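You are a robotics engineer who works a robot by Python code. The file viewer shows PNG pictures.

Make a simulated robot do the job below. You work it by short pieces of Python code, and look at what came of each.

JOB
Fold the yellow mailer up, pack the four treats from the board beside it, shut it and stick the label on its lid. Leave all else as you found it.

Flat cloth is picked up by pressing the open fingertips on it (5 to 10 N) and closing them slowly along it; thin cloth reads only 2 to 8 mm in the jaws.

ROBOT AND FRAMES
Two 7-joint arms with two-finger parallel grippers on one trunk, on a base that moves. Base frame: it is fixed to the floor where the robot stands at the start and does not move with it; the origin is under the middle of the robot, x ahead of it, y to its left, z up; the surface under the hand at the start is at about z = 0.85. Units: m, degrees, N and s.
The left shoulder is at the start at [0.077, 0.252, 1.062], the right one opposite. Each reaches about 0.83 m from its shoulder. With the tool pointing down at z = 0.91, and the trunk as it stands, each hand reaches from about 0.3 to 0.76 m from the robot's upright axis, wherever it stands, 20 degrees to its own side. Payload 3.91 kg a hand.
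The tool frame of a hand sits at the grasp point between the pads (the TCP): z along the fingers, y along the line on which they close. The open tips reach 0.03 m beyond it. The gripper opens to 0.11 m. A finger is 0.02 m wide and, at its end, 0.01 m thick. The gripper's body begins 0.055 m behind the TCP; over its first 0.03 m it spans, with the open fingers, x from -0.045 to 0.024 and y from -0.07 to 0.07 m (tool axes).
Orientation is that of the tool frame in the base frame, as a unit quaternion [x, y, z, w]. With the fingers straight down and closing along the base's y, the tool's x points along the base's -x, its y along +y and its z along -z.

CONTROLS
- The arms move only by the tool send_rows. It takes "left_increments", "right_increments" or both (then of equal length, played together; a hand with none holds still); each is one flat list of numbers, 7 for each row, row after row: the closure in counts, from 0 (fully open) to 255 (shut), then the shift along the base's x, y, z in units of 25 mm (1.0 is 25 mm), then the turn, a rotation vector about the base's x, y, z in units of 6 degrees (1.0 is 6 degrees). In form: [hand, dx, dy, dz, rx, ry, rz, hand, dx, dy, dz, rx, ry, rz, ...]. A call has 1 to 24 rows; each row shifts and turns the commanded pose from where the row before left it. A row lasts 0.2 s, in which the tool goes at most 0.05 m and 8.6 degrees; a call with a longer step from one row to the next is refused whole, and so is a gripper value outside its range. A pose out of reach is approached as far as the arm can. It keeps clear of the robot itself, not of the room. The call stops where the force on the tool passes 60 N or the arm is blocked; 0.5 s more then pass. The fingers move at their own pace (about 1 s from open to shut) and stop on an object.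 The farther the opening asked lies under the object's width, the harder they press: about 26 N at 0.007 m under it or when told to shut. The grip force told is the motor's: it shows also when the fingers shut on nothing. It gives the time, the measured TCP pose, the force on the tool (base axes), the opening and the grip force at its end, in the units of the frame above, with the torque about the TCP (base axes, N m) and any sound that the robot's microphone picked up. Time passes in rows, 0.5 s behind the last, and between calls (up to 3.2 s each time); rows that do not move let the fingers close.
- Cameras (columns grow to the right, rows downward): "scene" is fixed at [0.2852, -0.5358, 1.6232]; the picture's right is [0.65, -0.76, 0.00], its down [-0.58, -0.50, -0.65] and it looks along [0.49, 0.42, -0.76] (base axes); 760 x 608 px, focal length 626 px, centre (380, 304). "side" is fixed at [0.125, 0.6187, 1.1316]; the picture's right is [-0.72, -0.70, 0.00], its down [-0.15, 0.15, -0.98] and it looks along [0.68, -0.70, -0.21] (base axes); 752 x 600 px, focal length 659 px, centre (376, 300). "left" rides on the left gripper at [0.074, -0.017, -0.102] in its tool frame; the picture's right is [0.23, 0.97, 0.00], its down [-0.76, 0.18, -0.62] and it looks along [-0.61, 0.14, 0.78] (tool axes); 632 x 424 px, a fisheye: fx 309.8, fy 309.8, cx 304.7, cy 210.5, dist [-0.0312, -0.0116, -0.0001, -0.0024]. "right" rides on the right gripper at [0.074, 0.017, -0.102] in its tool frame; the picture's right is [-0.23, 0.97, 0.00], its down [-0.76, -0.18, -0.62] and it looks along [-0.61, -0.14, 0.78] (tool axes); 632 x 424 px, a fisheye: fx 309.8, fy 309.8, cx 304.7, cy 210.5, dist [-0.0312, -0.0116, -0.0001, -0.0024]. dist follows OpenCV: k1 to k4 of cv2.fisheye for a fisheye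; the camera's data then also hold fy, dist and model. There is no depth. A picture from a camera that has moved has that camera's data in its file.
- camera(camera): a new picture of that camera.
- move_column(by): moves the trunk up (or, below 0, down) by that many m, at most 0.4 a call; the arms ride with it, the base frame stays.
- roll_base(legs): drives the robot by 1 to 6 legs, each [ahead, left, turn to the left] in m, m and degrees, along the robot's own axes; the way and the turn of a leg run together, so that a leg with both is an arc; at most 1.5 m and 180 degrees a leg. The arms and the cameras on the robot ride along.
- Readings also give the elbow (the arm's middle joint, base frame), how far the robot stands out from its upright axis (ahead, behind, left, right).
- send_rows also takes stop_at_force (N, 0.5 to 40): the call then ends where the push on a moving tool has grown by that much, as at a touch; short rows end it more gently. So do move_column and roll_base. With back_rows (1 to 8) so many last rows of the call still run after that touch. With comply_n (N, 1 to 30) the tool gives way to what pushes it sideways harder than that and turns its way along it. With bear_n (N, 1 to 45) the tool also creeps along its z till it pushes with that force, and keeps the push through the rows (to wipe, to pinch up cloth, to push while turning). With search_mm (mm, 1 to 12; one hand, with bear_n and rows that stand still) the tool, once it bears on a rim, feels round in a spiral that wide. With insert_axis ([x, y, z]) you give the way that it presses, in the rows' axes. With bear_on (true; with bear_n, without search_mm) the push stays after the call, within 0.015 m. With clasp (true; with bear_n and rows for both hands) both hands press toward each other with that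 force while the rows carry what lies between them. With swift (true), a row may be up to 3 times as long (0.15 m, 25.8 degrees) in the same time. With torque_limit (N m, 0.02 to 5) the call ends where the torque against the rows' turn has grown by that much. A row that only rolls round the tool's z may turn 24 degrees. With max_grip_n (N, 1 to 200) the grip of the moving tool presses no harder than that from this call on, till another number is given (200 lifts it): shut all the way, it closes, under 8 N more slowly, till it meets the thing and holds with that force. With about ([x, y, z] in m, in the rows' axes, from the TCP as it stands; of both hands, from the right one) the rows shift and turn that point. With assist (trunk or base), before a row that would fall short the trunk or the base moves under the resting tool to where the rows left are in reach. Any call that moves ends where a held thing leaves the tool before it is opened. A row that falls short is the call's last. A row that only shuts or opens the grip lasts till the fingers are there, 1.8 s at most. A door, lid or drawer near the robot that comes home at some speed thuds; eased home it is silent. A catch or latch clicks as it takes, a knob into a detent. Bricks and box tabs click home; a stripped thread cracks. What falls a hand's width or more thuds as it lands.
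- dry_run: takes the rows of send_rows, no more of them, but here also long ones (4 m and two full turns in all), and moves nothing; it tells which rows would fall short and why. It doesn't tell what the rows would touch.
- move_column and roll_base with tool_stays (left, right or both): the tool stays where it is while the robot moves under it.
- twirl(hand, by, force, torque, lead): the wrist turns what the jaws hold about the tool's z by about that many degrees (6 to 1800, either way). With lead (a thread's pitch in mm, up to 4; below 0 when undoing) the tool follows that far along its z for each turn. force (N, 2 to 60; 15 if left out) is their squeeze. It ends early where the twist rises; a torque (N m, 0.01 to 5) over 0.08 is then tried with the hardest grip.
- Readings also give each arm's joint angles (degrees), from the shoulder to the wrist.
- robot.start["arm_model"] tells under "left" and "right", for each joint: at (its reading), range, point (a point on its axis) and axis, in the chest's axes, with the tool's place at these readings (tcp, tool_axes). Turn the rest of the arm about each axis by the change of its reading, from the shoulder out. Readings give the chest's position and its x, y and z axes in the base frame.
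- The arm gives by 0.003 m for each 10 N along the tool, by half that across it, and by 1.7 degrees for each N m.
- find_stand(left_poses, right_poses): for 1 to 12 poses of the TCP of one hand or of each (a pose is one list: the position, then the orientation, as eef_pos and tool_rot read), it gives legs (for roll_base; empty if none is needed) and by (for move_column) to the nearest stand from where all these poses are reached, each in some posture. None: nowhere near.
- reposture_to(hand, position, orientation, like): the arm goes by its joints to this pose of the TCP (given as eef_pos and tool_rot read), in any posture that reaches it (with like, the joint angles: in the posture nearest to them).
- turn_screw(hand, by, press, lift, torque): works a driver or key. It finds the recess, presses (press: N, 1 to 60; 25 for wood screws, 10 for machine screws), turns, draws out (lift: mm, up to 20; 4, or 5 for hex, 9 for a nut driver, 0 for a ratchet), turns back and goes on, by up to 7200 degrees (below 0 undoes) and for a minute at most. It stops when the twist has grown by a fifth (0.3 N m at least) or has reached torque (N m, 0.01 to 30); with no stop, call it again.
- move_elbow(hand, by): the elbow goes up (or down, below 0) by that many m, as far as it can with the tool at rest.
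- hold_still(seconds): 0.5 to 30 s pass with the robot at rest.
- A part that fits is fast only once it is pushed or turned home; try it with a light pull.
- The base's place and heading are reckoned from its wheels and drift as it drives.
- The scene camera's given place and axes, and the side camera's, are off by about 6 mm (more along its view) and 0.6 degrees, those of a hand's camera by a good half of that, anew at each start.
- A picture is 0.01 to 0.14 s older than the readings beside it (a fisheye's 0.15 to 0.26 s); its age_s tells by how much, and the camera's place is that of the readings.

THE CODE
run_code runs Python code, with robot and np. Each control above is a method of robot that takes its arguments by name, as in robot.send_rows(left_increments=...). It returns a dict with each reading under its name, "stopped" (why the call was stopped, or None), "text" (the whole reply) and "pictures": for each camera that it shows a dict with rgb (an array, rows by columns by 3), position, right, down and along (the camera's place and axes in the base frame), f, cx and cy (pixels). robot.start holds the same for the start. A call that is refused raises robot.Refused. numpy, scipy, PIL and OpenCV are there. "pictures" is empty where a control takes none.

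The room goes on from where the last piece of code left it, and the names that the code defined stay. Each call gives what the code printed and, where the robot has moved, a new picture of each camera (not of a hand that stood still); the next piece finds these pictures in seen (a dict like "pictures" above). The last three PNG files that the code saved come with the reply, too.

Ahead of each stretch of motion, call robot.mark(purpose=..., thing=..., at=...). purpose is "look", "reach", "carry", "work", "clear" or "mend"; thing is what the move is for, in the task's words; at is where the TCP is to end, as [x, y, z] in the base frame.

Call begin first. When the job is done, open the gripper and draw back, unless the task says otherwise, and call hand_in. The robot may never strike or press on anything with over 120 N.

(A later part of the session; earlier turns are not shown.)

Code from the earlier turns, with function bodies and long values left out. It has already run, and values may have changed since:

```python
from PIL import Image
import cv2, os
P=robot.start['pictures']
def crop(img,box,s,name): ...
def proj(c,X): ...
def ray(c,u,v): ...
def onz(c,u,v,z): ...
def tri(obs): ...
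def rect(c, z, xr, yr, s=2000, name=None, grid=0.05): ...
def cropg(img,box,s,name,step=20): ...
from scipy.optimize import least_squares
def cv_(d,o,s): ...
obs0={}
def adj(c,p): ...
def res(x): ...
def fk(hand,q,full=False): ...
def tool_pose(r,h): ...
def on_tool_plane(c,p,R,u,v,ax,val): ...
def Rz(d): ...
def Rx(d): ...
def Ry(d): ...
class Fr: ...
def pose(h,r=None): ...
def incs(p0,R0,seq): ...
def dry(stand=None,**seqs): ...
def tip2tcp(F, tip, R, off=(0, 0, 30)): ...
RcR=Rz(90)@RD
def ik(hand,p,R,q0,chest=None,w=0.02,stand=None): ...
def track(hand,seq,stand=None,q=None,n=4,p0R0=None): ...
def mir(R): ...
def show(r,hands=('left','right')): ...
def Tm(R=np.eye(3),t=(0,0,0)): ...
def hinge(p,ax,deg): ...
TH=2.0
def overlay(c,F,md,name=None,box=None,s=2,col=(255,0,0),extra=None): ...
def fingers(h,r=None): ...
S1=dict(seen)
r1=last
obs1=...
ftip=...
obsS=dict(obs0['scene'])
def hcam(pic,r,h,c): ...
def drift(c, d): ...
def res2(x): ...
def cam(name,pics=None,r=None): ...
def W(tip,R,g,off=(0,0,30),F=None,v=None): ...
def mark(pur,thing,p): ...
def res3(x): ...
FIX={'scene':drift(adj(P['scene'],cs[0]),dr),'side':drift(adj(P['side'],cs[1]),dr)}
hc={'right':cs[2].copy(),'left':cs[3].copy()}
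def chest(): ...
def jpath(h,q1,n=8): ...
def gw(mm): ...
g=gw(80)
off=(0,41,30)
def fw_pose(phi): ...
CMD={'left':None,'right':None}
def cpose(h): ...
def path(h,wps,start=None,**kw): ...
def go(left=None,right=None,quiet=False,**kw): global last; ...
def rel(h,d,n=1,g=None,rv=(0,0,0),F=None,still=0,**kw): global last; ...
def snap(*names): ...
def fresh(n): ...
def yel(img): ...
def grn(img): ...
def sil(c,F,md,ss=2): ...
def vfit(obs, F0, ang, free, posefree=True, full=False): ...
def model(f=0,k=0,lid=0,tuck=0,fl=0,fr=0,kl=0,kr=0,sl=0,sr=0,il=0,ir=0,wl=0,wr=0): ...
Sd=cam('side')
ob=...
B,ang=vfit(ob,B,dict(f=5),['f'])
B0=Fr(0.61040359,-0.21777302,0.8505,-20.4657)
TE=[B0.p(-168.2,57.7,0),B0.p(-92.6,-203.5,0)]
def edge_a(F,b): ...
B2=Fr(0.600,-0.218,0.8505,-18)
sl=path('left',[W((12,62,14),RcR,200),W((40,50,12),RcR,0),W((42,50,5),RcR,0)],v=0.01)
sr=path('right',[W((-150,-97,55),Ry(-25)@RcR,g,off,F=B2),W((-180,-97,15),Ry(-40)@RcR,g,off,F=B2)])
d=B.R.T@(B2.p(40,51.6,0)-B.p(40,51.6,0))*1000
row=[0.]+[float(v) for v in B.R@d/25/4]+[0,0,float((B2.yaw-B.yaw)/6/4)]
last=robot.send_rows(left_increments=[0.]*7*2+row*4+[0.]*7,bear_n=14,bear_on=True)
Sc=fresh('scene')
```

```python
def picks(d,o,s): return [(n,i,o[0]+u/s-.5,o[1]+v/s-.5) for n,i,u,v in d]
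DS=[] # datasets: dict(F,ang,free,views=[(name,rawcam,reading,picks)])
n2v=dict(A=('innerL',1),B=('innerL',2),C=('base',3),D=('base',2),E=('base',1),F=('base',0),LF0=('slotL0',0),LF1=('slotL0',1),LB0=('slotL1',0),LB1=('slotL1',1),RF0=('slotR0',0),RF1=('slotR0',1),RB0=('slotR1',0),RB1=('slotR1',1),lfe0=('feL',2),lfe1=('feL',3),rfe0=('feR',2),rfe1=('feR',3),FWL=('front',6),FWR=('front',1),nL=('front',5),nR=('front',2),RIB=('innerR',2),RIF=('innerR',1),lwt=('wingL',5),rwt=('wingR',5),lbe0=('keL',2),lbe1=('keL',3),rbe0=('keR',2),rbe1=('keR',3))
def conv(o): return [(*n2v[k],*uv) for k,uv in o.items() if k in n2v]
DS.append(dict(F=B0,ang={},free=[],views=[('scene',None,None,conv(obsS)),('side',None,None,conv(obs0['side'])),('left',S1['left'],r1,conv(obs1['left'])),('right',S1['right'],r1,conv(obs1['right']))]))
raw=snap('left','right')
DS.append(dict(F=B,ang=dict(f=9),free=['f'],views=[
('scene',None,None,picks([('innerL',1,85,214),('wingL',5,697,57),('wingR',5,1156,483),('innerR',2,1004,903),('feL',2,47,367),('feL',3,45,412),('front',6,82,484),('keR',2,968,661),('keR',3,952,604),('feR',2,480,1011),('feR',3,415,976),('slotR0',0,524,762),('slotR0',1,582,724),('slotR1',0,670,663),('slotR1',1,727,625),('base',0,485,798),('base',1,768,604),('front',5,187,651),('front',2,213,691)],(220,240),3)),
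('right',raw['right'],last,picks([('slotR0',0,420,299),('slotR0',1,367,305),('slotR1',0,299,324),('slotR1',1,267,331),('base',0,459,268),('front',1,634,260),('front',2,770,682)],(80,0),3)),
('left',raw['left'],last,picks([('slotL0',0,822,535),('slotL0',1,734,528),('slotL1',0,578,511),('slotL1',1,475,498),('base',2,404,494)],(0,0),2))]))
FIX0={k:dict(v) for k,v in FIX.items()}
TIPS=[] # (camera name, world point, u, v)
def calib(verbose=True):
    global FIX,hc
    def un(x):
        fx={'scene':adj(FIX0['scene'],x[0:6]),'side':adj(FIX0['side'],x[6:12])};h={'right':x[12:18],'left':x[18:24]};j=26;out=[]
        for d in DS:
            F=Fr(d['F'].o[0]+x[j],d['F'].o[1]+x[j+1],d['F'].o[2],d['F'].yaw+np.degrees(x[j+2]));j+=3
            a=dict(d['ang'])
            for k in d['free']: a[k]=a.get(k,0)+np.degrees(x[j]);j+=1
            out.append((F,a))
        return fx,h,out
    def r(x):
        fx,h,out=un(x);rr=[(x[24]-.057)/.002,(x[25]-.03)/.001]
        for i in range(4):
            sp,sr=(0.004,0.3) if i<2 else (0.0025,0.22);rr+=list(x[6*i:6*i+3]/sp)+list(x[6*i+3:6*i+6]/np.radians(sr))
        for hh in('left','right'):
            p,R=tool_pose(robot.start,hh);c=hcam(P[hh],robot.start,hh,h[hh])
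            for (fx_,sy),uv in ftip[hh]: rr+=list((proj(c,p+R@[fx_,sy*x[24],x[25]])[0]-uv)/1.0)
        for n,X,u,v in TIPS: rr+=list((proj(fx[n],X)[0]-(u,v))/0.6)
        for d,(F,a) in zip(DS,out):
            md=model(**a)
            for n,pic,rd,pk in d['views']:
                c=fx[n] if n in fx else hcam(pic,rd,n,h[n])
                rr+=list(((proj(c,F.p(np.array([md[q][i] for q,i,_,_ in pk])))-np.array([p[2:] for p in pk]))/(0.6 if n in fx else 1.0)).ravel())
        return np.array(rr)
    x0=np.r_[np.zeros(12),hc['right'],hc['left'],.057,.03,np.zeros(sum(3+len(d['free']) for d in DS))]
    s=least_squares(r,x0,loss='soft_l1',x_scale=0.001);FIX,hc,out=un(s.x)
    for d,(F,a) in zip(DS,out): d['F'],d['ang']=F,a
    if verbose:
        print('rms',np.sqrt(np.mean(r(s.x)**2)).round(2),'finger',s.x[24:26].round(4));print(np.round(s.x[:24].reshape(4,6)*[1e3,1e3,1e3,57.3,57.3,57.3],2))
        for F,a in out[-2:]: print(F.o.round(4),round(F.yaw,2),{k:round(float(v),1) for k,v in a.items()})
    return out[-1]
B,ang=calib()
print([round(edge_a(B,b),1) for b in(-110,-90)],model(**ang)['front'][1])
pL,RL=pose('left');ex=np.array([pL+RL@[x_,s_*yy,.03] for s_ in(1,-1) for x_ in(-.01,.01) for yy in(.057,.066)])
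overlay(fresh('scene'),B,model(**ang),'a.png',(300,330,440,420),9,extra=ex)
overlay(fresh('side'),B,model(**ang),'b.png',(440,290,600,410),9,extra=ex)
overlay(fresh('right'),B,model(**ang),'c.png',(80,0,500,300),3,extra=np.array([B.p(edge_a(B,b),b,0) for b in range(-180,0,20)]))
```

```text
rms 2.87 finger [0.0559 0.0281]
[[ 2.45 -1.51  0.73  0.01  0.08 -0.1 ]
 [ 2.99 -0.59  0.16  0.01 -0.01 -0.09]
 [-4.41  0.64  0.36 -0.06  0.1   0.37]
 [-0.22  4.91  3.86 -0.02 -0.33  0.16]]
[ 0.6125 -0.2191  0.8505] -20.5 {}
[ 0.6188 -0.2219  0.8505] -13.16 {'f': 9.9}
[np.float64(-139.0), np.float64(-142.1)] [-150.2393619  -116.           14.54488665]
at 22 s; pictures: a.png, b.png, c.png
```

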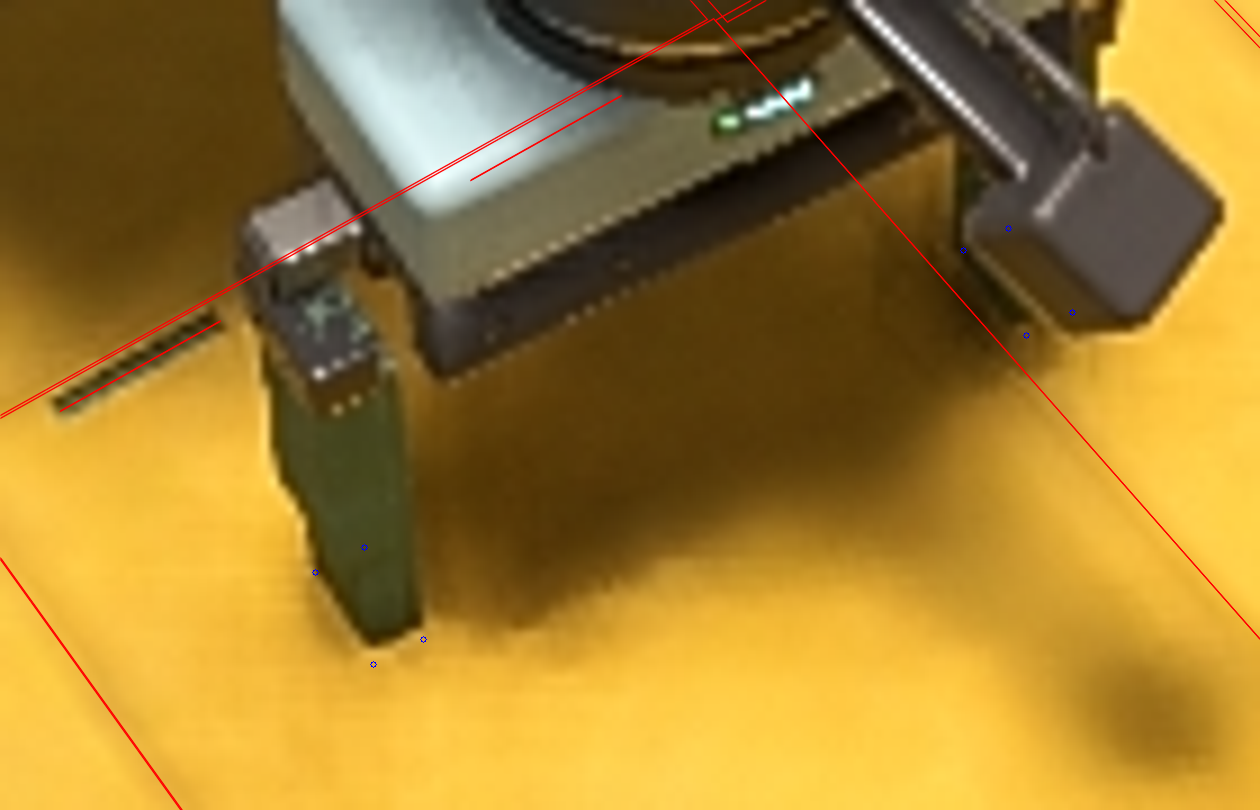

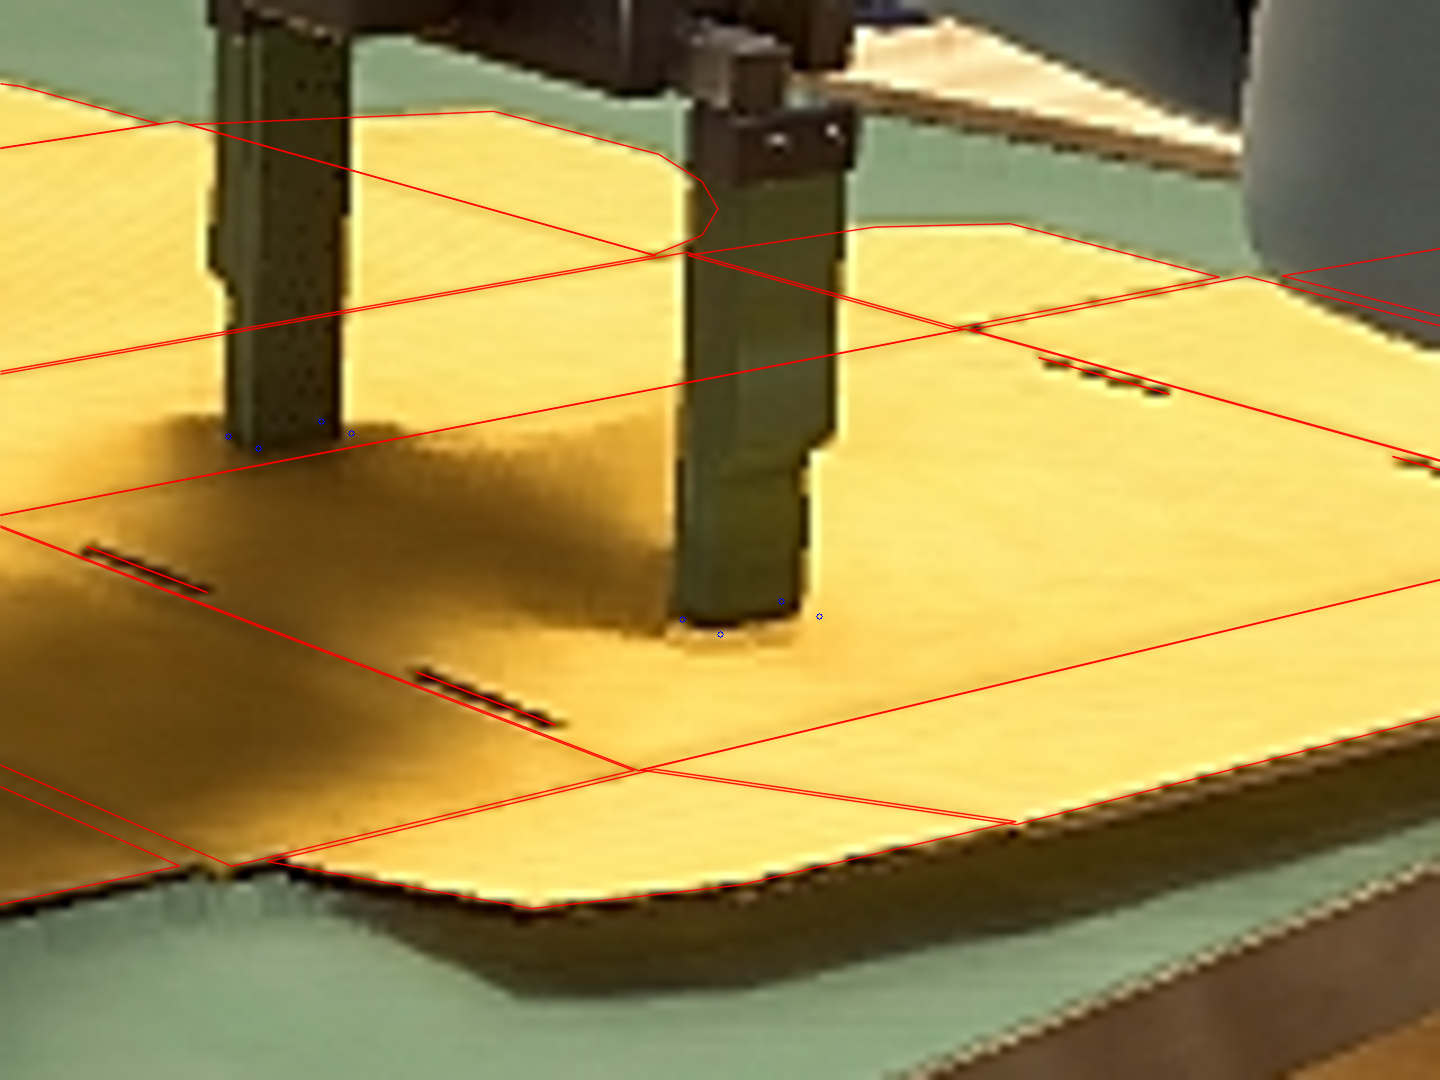

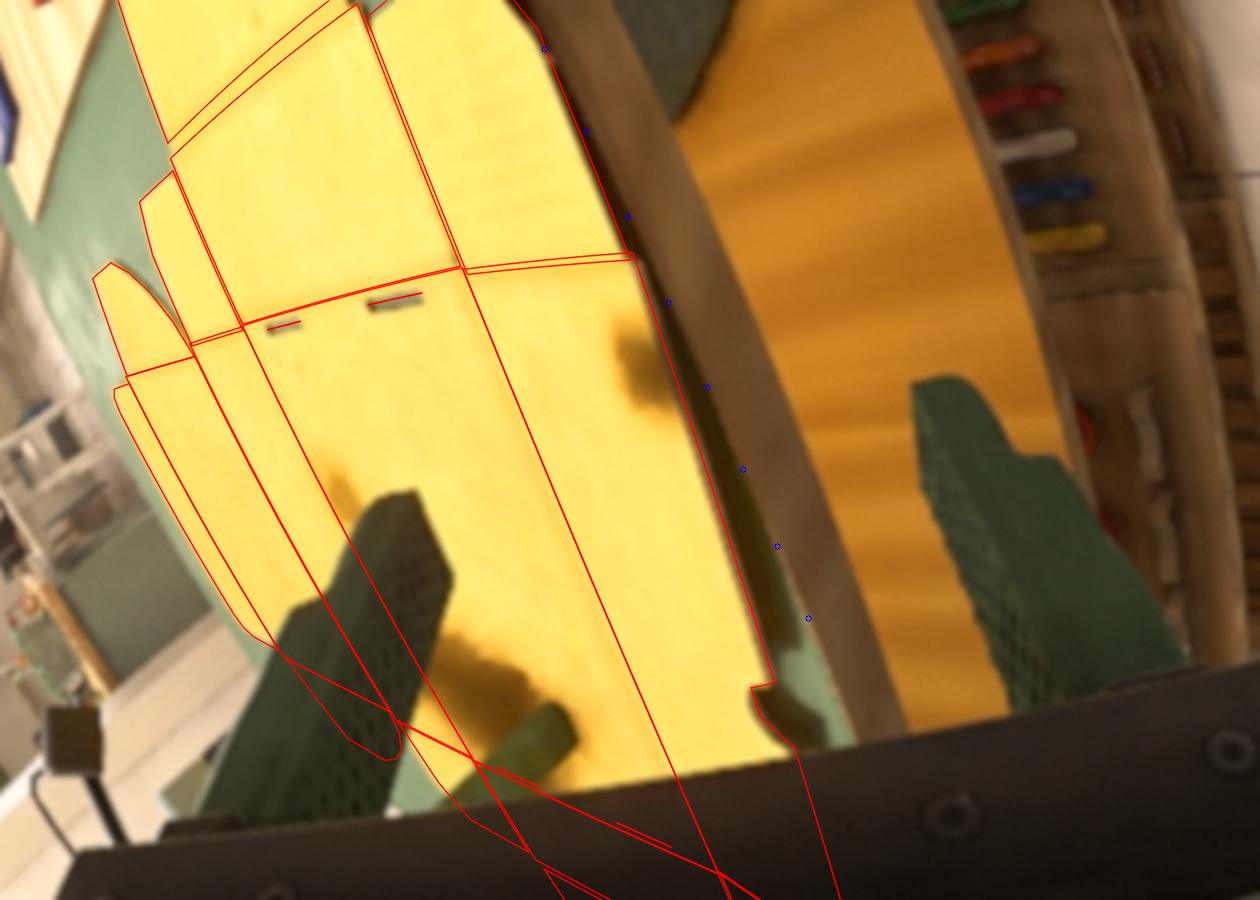

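```python
pL,RL=pose('left')
TIPS=[('side',pL,RL,-.01,-1,440+258/9-.5,290+452/9-.5),('side',pL,RL,.01,-1,440+343/9-.5,290+441/9-.5),('side',pL,RL,-.01,1,440+677/9-.5,290+618/9-.5),('scene',pL,RL,.01,1,300+423/9-.5,330+626/9-.5)]
def calib(verbose=True):
    global FIX,hc,TIPL,ZT
    def un(x):
        fx={'scene':adj(FIX0['scene'],x[0:6]),'side':adj(FIX0['side'],x[6:12])};h={'right':x[12:18],'left':x[18:24]};j=27;out=[]
        for d in DS:
            F=Fr(d['F'].o[0]+x[j],d['F'].o[1]+x[j+1],x[26],d['F'].yaw+np.degrees(x[j+2]));j+=3
            a=dict(d['ang'])
            for k in d['free']: a[k]=a.get(k,0)+np.degrees(x[j]);j+=1
            out.append((F,a))
        return fx,h,out
    def r(x,rep=False):
        fx,h,out=un(x);rr=[(x[24]-.056)/.002,(x[25]-.029)/.002,(x[26]+.002+x[25]-0.8828)/.0006]
        for i in range(4):
            sp,sr=(0.004,0.3) if i<2 else (0.0025,0.22);rr+=list(x[6*i:6*i+3]/sp)+list(x[6*i+3:6*i+6]/np.radians(sr))
        for hh in('left','right'):
            p,R=tool_pose(robot.start,hh);c=hcam(P[hh],robot.start,hh,h[hh])
            for (fx_,sy),uv in ftip[hh]: rr+=list((proj(c,p+R@[fx_*.95,sy*x[24],x[25]])[0]-uv)/1.0)
        for n,p,R,fx_,sy,u,v in TIPS: rr+=list((proj(fx[n],p+R@[fx_*.95,sy*x[24],x[25]])[0]-(u,v))/0.5)
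        for d,(F,a) in zip(DS,out):
            md=model(**a)
            for n,pic,rd,pk in d['views']:
                c=fx[n] if n in fx else hcam(pic,rd,n,h[n])
                e=proj(c,F.p(np.array([md[q][i] for q,i,_,_ in pk])))-np.array([p[2:] for p in pk])
                if rep: print(n,'med',np.median(np.abs(e)).round(2),[(pk[i][:2],e[i].round(1).tolist()) for i in range(len(pk)) if np.abs(e[i]).max()>2])
                rr+=list((e/(0.6 if n in fx else 1.0)).ravel())
        return np.array(rr)
    x0=np.r_[np.zeros(12),hc['right'],hc['left'],.056,.029,.852,np.zeros(sum(3+len(d['free']) for d in DS))]
    s=least_squares(r,x0,loss='cauchy',f_scale=1.5,x_scale=0.001)
    if verbose: r(s.x,True)
    FIX,hc,out=un(s.x);TIPL,ZT=s.x[25],s.x[26]
    for d,(F,a) in zip(DS,out): d['F'],d['ang']=F,a
    if verbose:
        print('finger,z',s.x[24:27].round(4));print(np.round(s.x[:24].reshape(4,6)*[1e3,1e3,1e3,57.3,57.3,57.3],2))
        for F,a in out[-2:]: print(F.o.round(4),round(F.yaw,2),{k:round(float(v),1) for k,v in a.items()})
    return out[-1]
B,ang=calib()
Sc=cam('scene');TE=[onz(Sc,250,430,ZT),onz(Sc,385,577,ZT)]
print([round(edge_a(B,b),1) for b in(-110,-90)],model(**ang)['front'][1])
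```

```text
scene med 0.17 []
side med 0.27 [(('feL', 3), [-3.1, 0.2])]
left med 0.34 []
right med 0.28 []
scene med 0.35 []
right med 0.39 []
left med 1.23 [(('slotL1', 0), [-0.6, 2.4]), (('slotL1', 1), [0.7, 2.9]), (('base', 2), [1.6, 5.0])]
finger,z [0.0565 0.0275 0.8529]
[[ 0.66 -1.35  2.78  0.02  0.06 -0.23]
 [ 3.26 -0.42  2.05 -0.   -0.06 -0.18]
 [-3.65  0.93 -1.94  0.05  0.07  0.4 ]
 [ 1.01  5.24  2.15  0.08 -0.5   0.3 ]]
[ 0.6117 -0.2197  0.8529] -20.63 {}
[ 0.6182 -0.2224  0.8529] -13.33 {'f': 9.3}
[np.float64(-137.1), np.float64(-140.2)] [-150.37454606 -116.           13.808186  ]
at 22 s; pictures: none, as the robot has not moved
```

```python
TIP=27.5
def W(tip,R,g,off=None,F=None,v=None):
    a=(*tip2tcp(F or B,tip,R,(0,0,TIP) if off is None else off),g);return a+(v,) if v else a
def show(r,hands=('left','right')):
    print('t',r.get('time_s'),'stopped',r['stopped'])
    for h in hands:
        if h+'_eef_pos' in r:
            p,R=tool_pose(r,h)
            print(h,'tcp',np.round(B.inv(p),1),'tip',np.round(B.inv(p+R[:,2]*TIP/1000),1),'z',np.round(B.R.T@R[:,2],2),'F',np.round(B.R.T@np.array(r[h+'_ft_force']),1),'T',np.round(B.R.T@np.array(r[h+'_ft_torque']),2),'w',r[h+'_grip_width'],'g',r[h+'_grasp_force'],'q',np.round(r[h+'_joint angles']).astype(int),'el',np.round(r[h+'_elbow'],2))
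    for l in r['text'].split('\n'):
        if not l.startswith(('left_','right_','time_s','trunk','robot x','stands','chest','left joints','right joints')): print('  >',l)
def fingers(h,r=None):
    r=r or last;p,R=pose(h,r);w=r[h+'_grip_width']/2+.001
    return np.array([p+R@np.array([x,s*(w+t),TIP/1000]) for s in(1,-1) for x in(-.01,.01) for t in(0,.008)])
bb=-102
def fw_pose(phi):
    t=np.interp(phi,[25,90],[45,0]);R=Ry(-t)@RcR;c,s=np.cos(np.radians(phi)),np.sin(np.radians(phi))
    w=np.interp(phi,[30,90],[80,36]);o=(0,w/2+1,TIP)
    if phi<=90: tip=np.array([-78.5-73*c-s,bb,1+73*s-c])+np.interp(phi,[15,35],[19,24])*R[:,2]
    else: tip=np.array([-78.5-49*c-s,bb,1+49*s-c])
    return W(tip,R,gw(w),o)
o=(0,41,TIP);R45=Ry(-45)@RcR
sA=path('right',[W((-162,bb,3),R45,g,o),W((-141,bb,3),R45,g,o,v=0.01)],v=0.015)
sB=[fw_pose(a) for a in(15,20,26,33,40)]
sC=[fw_pose(a) for a in(50,60,70,80,90,98,105,110)]
print(len(sA),dry(right=sA+sB+sC))
mark('work','yellow mailer',pose('left')[0])
rel('left',(0,0,0),n=2,bear_n=25,bear_on=True)
mark('work','yellow mailer front wall',sB[-1][0])
go(right=sA+sB+[sB[-1]]*2)
overlay(fresh('right'),B,model(f=40),'a.png',None,2,extra=fingers('right'))
```

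```text
6 every row is in reach
t 23.1 stopped None
left tcp [27.1 46.5 30.2] tip [27.1 46.5  2.7] z [ 0.  0. -1.] F [ 4.4  3.3 23.7] T [0.13 0.35 0.  ] w 0.1098 g 0.2 q [128  12 -97  68 -83  87 -32] el [0.55 0.11 1.09]
t 25.8 stopped None
left tcp [27.1 46.5 30.2] tip [27.1 46.5  2.7] z [ 0.  0. -1.] F [ 5.9  4.1 25.8] T [ 0.17  0.36 -0.04] w 0.1097 g 0.1 q [128  12 -97  68 -83  86 -32] el [0.55 0.11 1.09]
right tcp [-107.4 -103.6   70.2] tip [ -91.9 -103.7   47.4] z [ 0.56 -0.   -0.83] F [-5.6 -2.4 -1. ] T [-0.05  0.14  0.03] w 0.0734 g 2.0 q [ 139   36 -104  128   63  -76    0] el [ 0.25 -0.54  1.13]
at 26 s; pictures: scene, right, side, a.png
```

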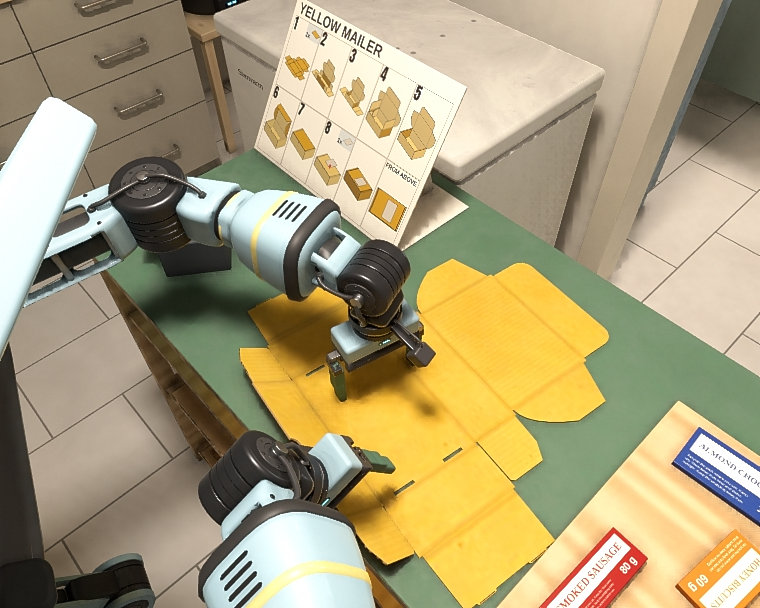

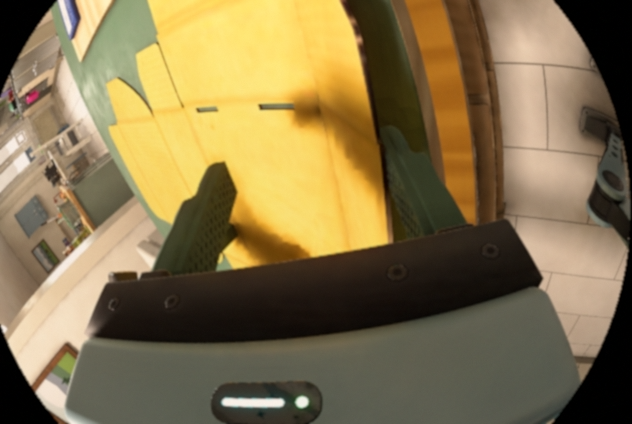

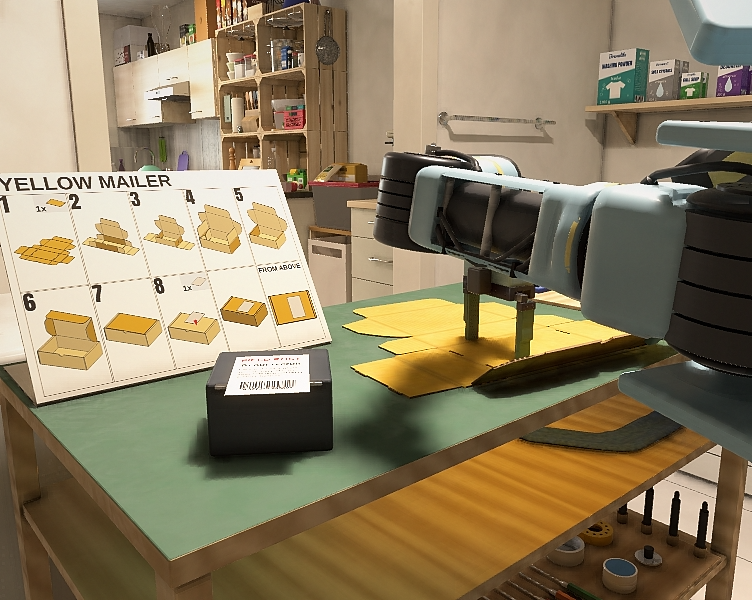

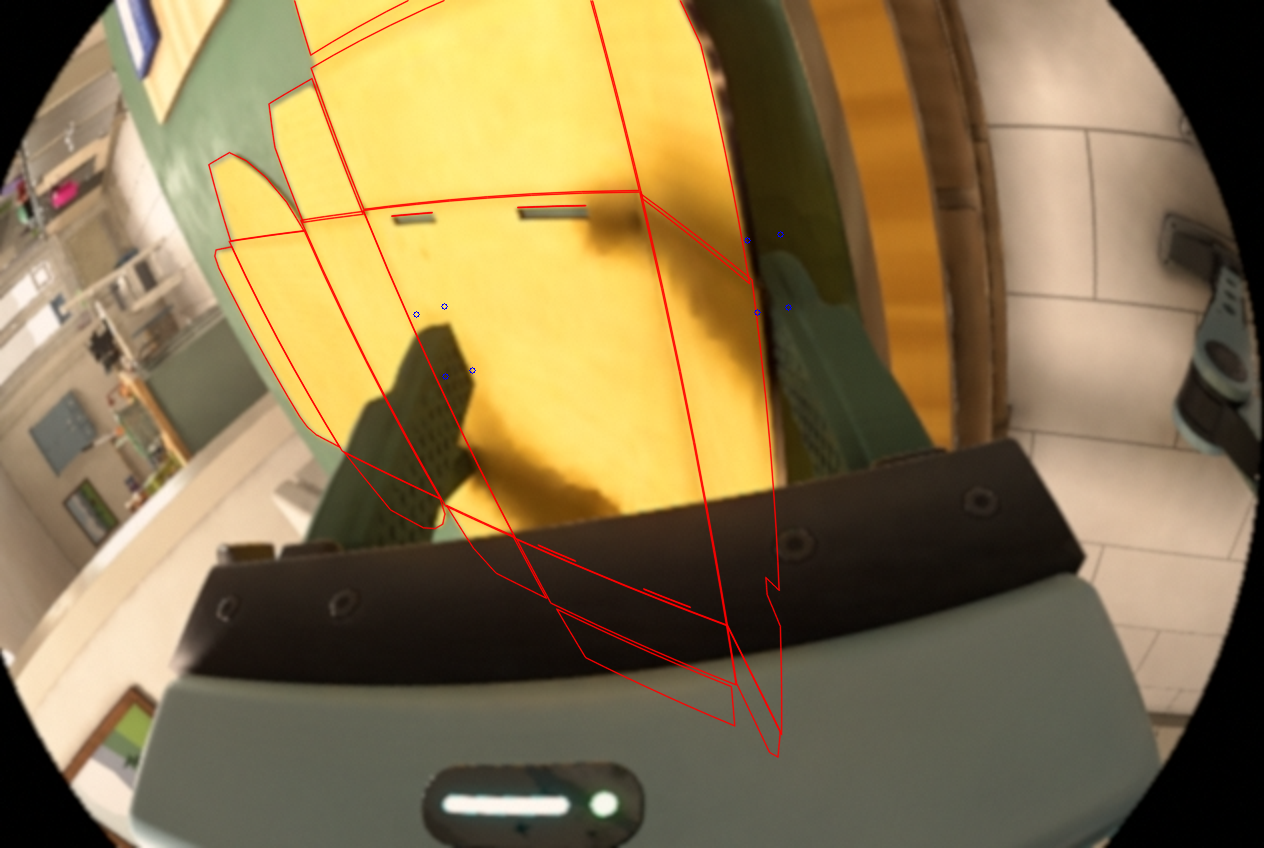

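```python
r=robot.camera(camera='right');print(r.keys())
c=r['pictures']['right'];p,R=pose('right');print(np.round(R.T@(c['position']-p)*1000,1),np.round(R.T@c['along'],3))
mark('work','yellow mailer front wall',sC[-1][0])
go(right=sC+[sC[-1]]*4)
overlay(fresh('right'),B,model(f=110),'a.png',None,2,extra=fingers('right'))
```

```text
dict_keys(['stopped', 'text', 'taken', 'pictures'])
[  72.4   18.3 -104.3] [-0.609 -0.144  0.78 ]
t 28.3 stopped None
left tcp [27.  46.4 30.2] tip [27.  46.4  2.7] z [ 0.  0. -1.] F [ 4.9  3.7 24.4] T [ 0.17  0.37 -0.03] w 0.1097 g 0.0 q [128  12 -97  68 -83  86 -32] el [0.55 0.11 1.09]
right tcp [ -45.9 -104.3   77.5] tip [ -46.  -104.4   50. ] z [-0. -0. -1.] F [-3.5 -1.8  1.9] T [-0.04  0.14  0.02] w 0.0362 g 1.6 q [136  24 -99  87 103 -87 -36] el [ 0.3  -0.49  1.13]
at 28 s; pictures: scene, right, side, a.png
```

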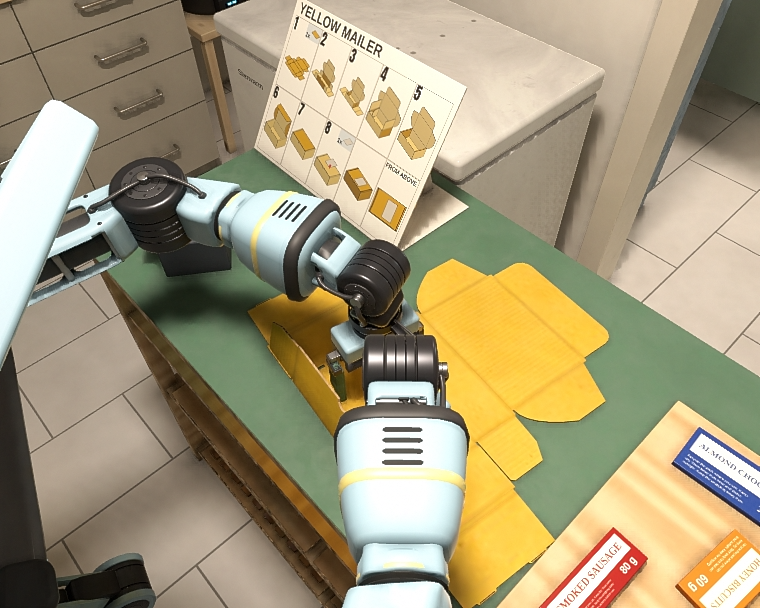

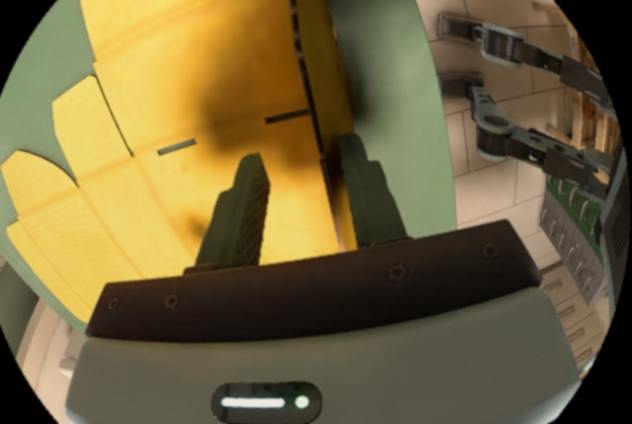

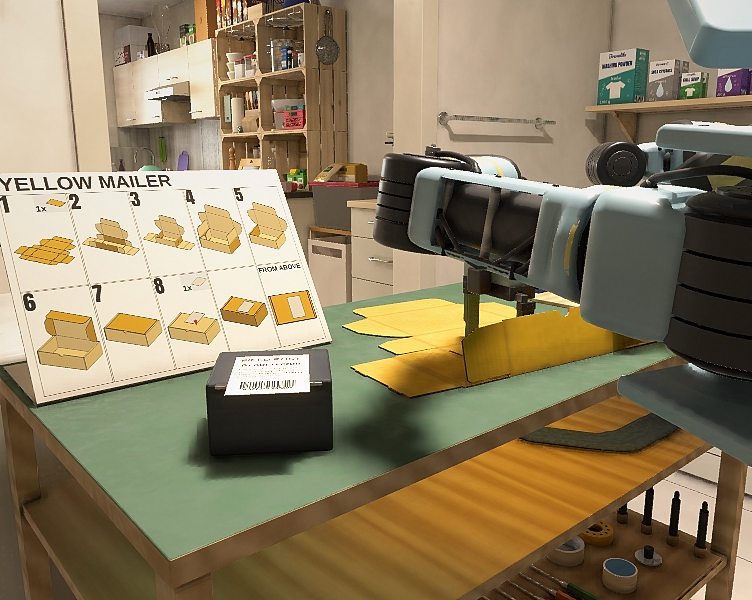

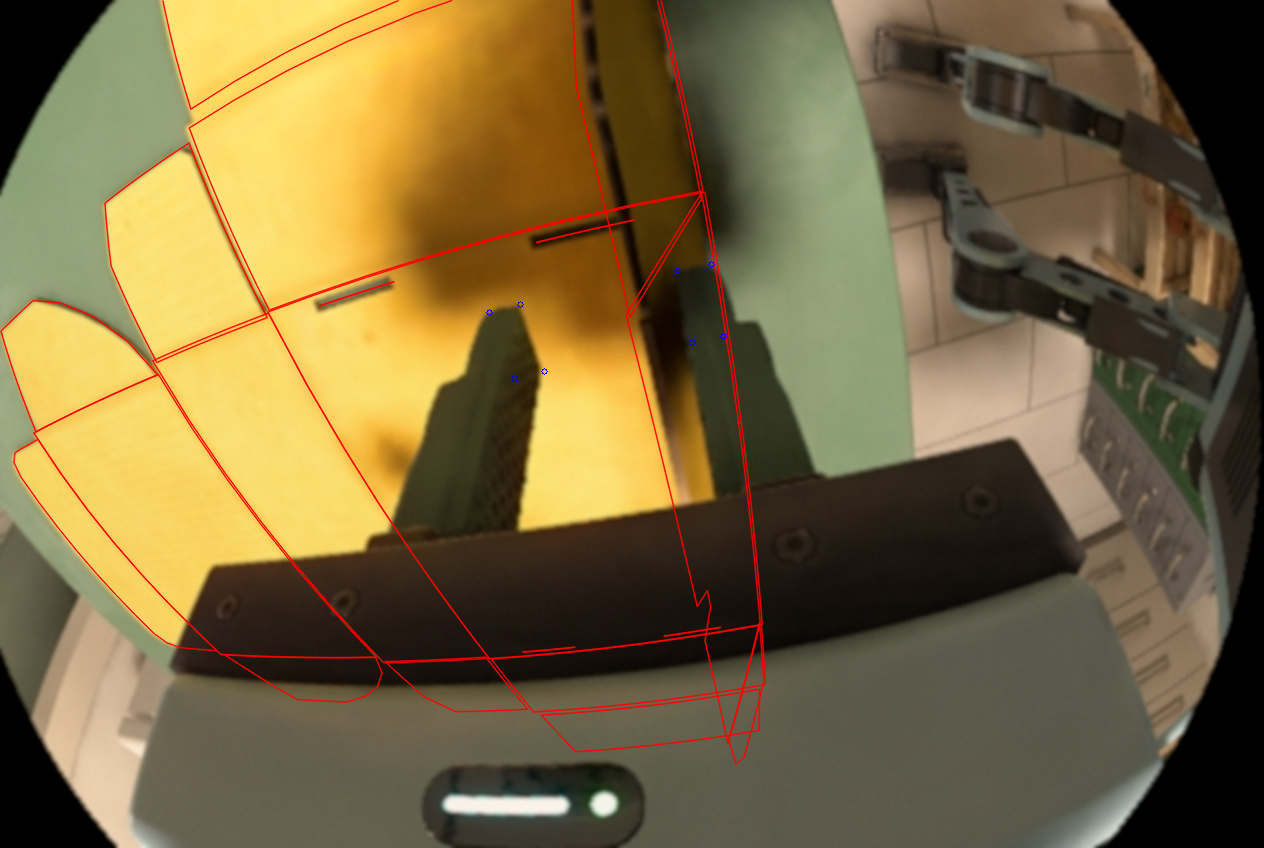

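```python
def fitang(obs,free,a0,F=None,posefree=False):
    return vfit(obs,F or B,a0,free,posefree)
mark('work','yellow mailer front wall',pose('right')[0])
rel('right',(0,0,0),n=1,g=gw(100),still=2)
Sc=fresh('scene');Sd=fresh('side');Rc=fresh('right')
def multi(c,F,mds,name,box,s,keys=None):
    cols=[(255,0,0),(0,0,255),(0,255,255),(255,0,255),(255,255,255)]
    img=c['rgb'];im=Image.fromarray(img).crop(box);im=np.array(im.resize((int(im.width*s),int(im.height*s)),Image.BICUBIC))
    for md,col in zip(mds,cols):
        for n,poly in md.items():
            if keys and n not in keys: continue
            pts=np.concatenate([np.linspace(poly[i],poly[(i+1)%len(poly)],8) for i in range(len(poly))])
            uv=(proj(c,F.p(pts))+.5-box[:2])*s-.5
            cv2.polylines(im,[np.round(uv*8).astype(np.int32)],False,col,1,cv2.LINE_AA,3)
    Image.fromarray(im).save(name)
multi(Sc,B,[model(f=a) for a in(70,80,90)],'a.png',(220,300,400,480),5,['front','feL'])
multi(Rc,B,[model(f=a) for a in(70,80,90)],'b.png',(250,0,500,280),3,['front','feR'])
```

```text
t 30.8 stopped None
right tcp [ -44.2 -104.8   77.1] tip [ -44.2 -104.8   49.6] z [-0.  0. -1.] F [-1.3  0.5 -0.1] T [ 0.02  0.06 -0.02] w 0.1006 g 1.1 q [136  24 -99  87 103 -87 -36] el [ 0.3  -0.49  1.13]
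at 31 s; pictures: scene, right, side, a.png, b.png
```

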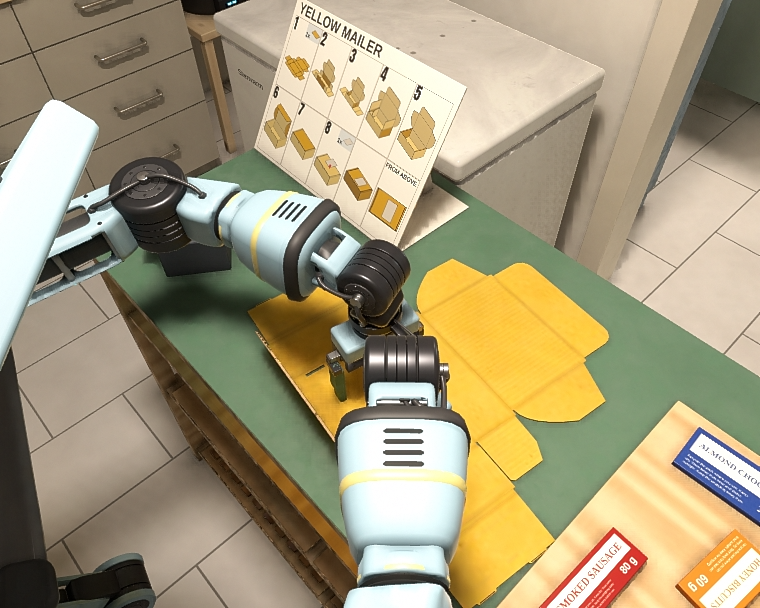

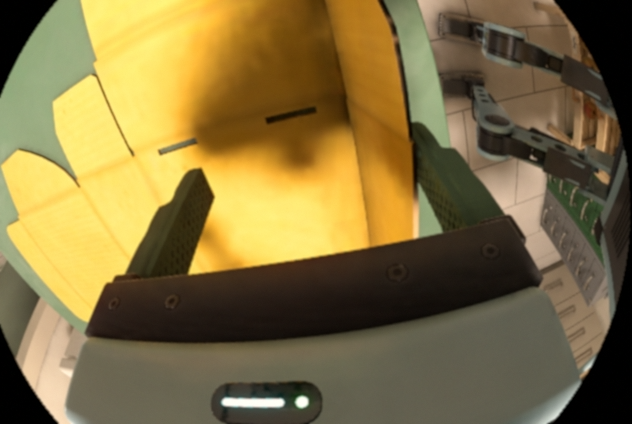

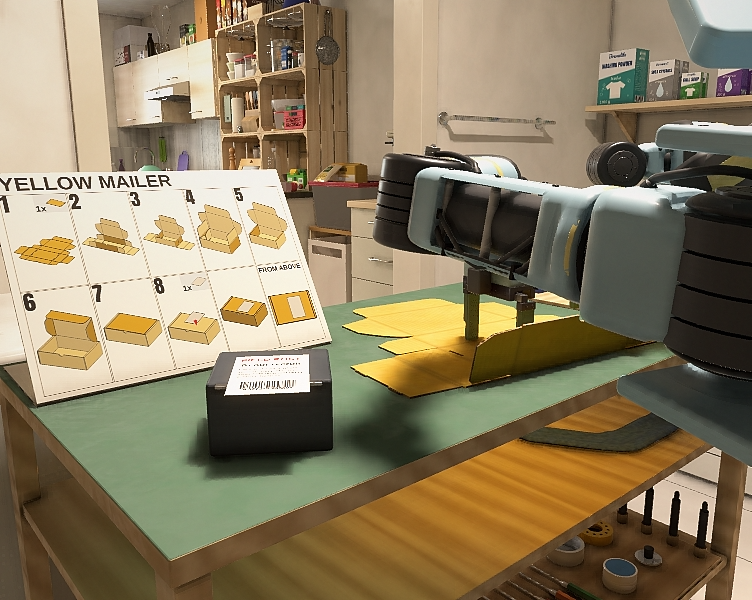

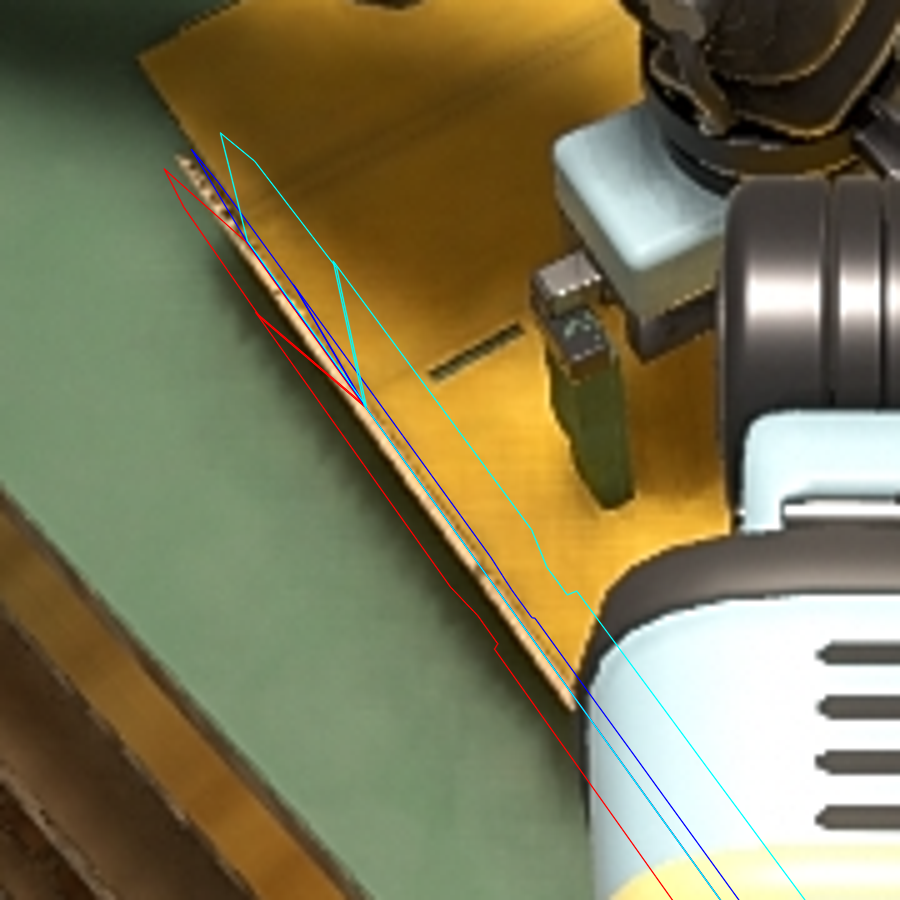

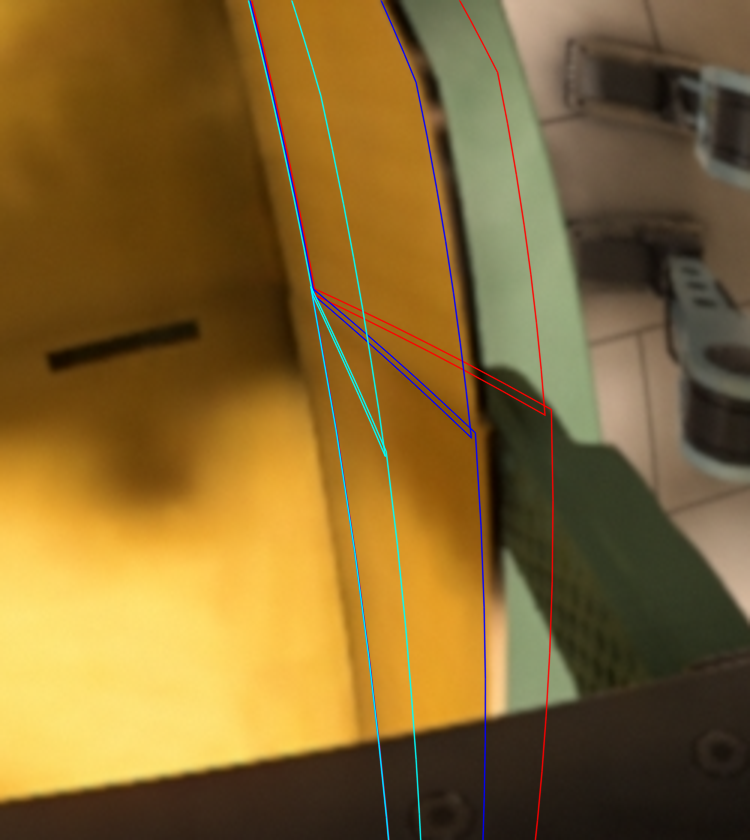

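```python
pl,Rl=pose('left');CMD['left']=None
up=np.array([0,0,1.]);A=B.R[:,0];Bv=B.R[:,1]
sl=[(pl+up*0.010,Rl,0),(pl+up*0.016+A*0.015,Rl,0),(pl+up*0.016+A*0.035,Rl,0),(pl+up*0.010+A*0.046,Rl,0),(pl+up*0.008+A*0.046,Rl,0)]
pr,Rr=cpose('right')
sr=[(pr-A*0.012-up*0.002,Rr,gw(100)),(pr-A*0.024-up*0.006,Rr,gw(100))]
mark('work','yellow mailer',sl[-1][0])
go(left=sl,right=sr)
CMD['left']=None
rel('left',(0,0,0),n=2,bear_n=20,bear_on=True)
Sc=fresh('scene');Rc=fresh('right')
multi(Sc,B,[model(f=a) for a in(55,65,75)],'a.png',(220,300,400,480),5,['front','feL','slotL0'])
multi(Rc,B,[model(f=a) for a in(55,65,75)],'b.png',(150,0,500,280),3,['front','feR','slotR0','slotR1'])
```

```text
t 32.2 stopped None
left tcp [69.6 45.9 29.5] tip [69.6 45.9  2. ] z [ 0.  0. -1.] F [-4.7  0.8 11. ] T [ 0.05  0.15 -0.08] w 0.1098 g 0.1 q [127   6 -97  51 -83  88 -42] el [0.54 0.07 1.08]
right tcp [ -66.4 -102.9   68.5] tip [ -66.5 -102.9   41. ] z [-0.  0. -1.] F [-0.6  0.2  0.5] T [-0.02  0.03 -0.01] w 0.1001 g 0.0 q [136  26 -99  94 102 -86 -32] el [ 0.29 -0.51  1.13]
t 32.8 stopped None
left tcp [69.7 45.9 29.4] tip [69.7 45.8  1.9] z [-0. -0. -1.] F [-6.3  2.7 18.3] T [ 0.04  0.03 -0.03] w 0.1098 g 0.1 q [127   6 -97  51 -83  88 -42] el [0.54 0.07 1.08]
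at 33 s; pictures: scene, right, left, side, a.png, b.png
```

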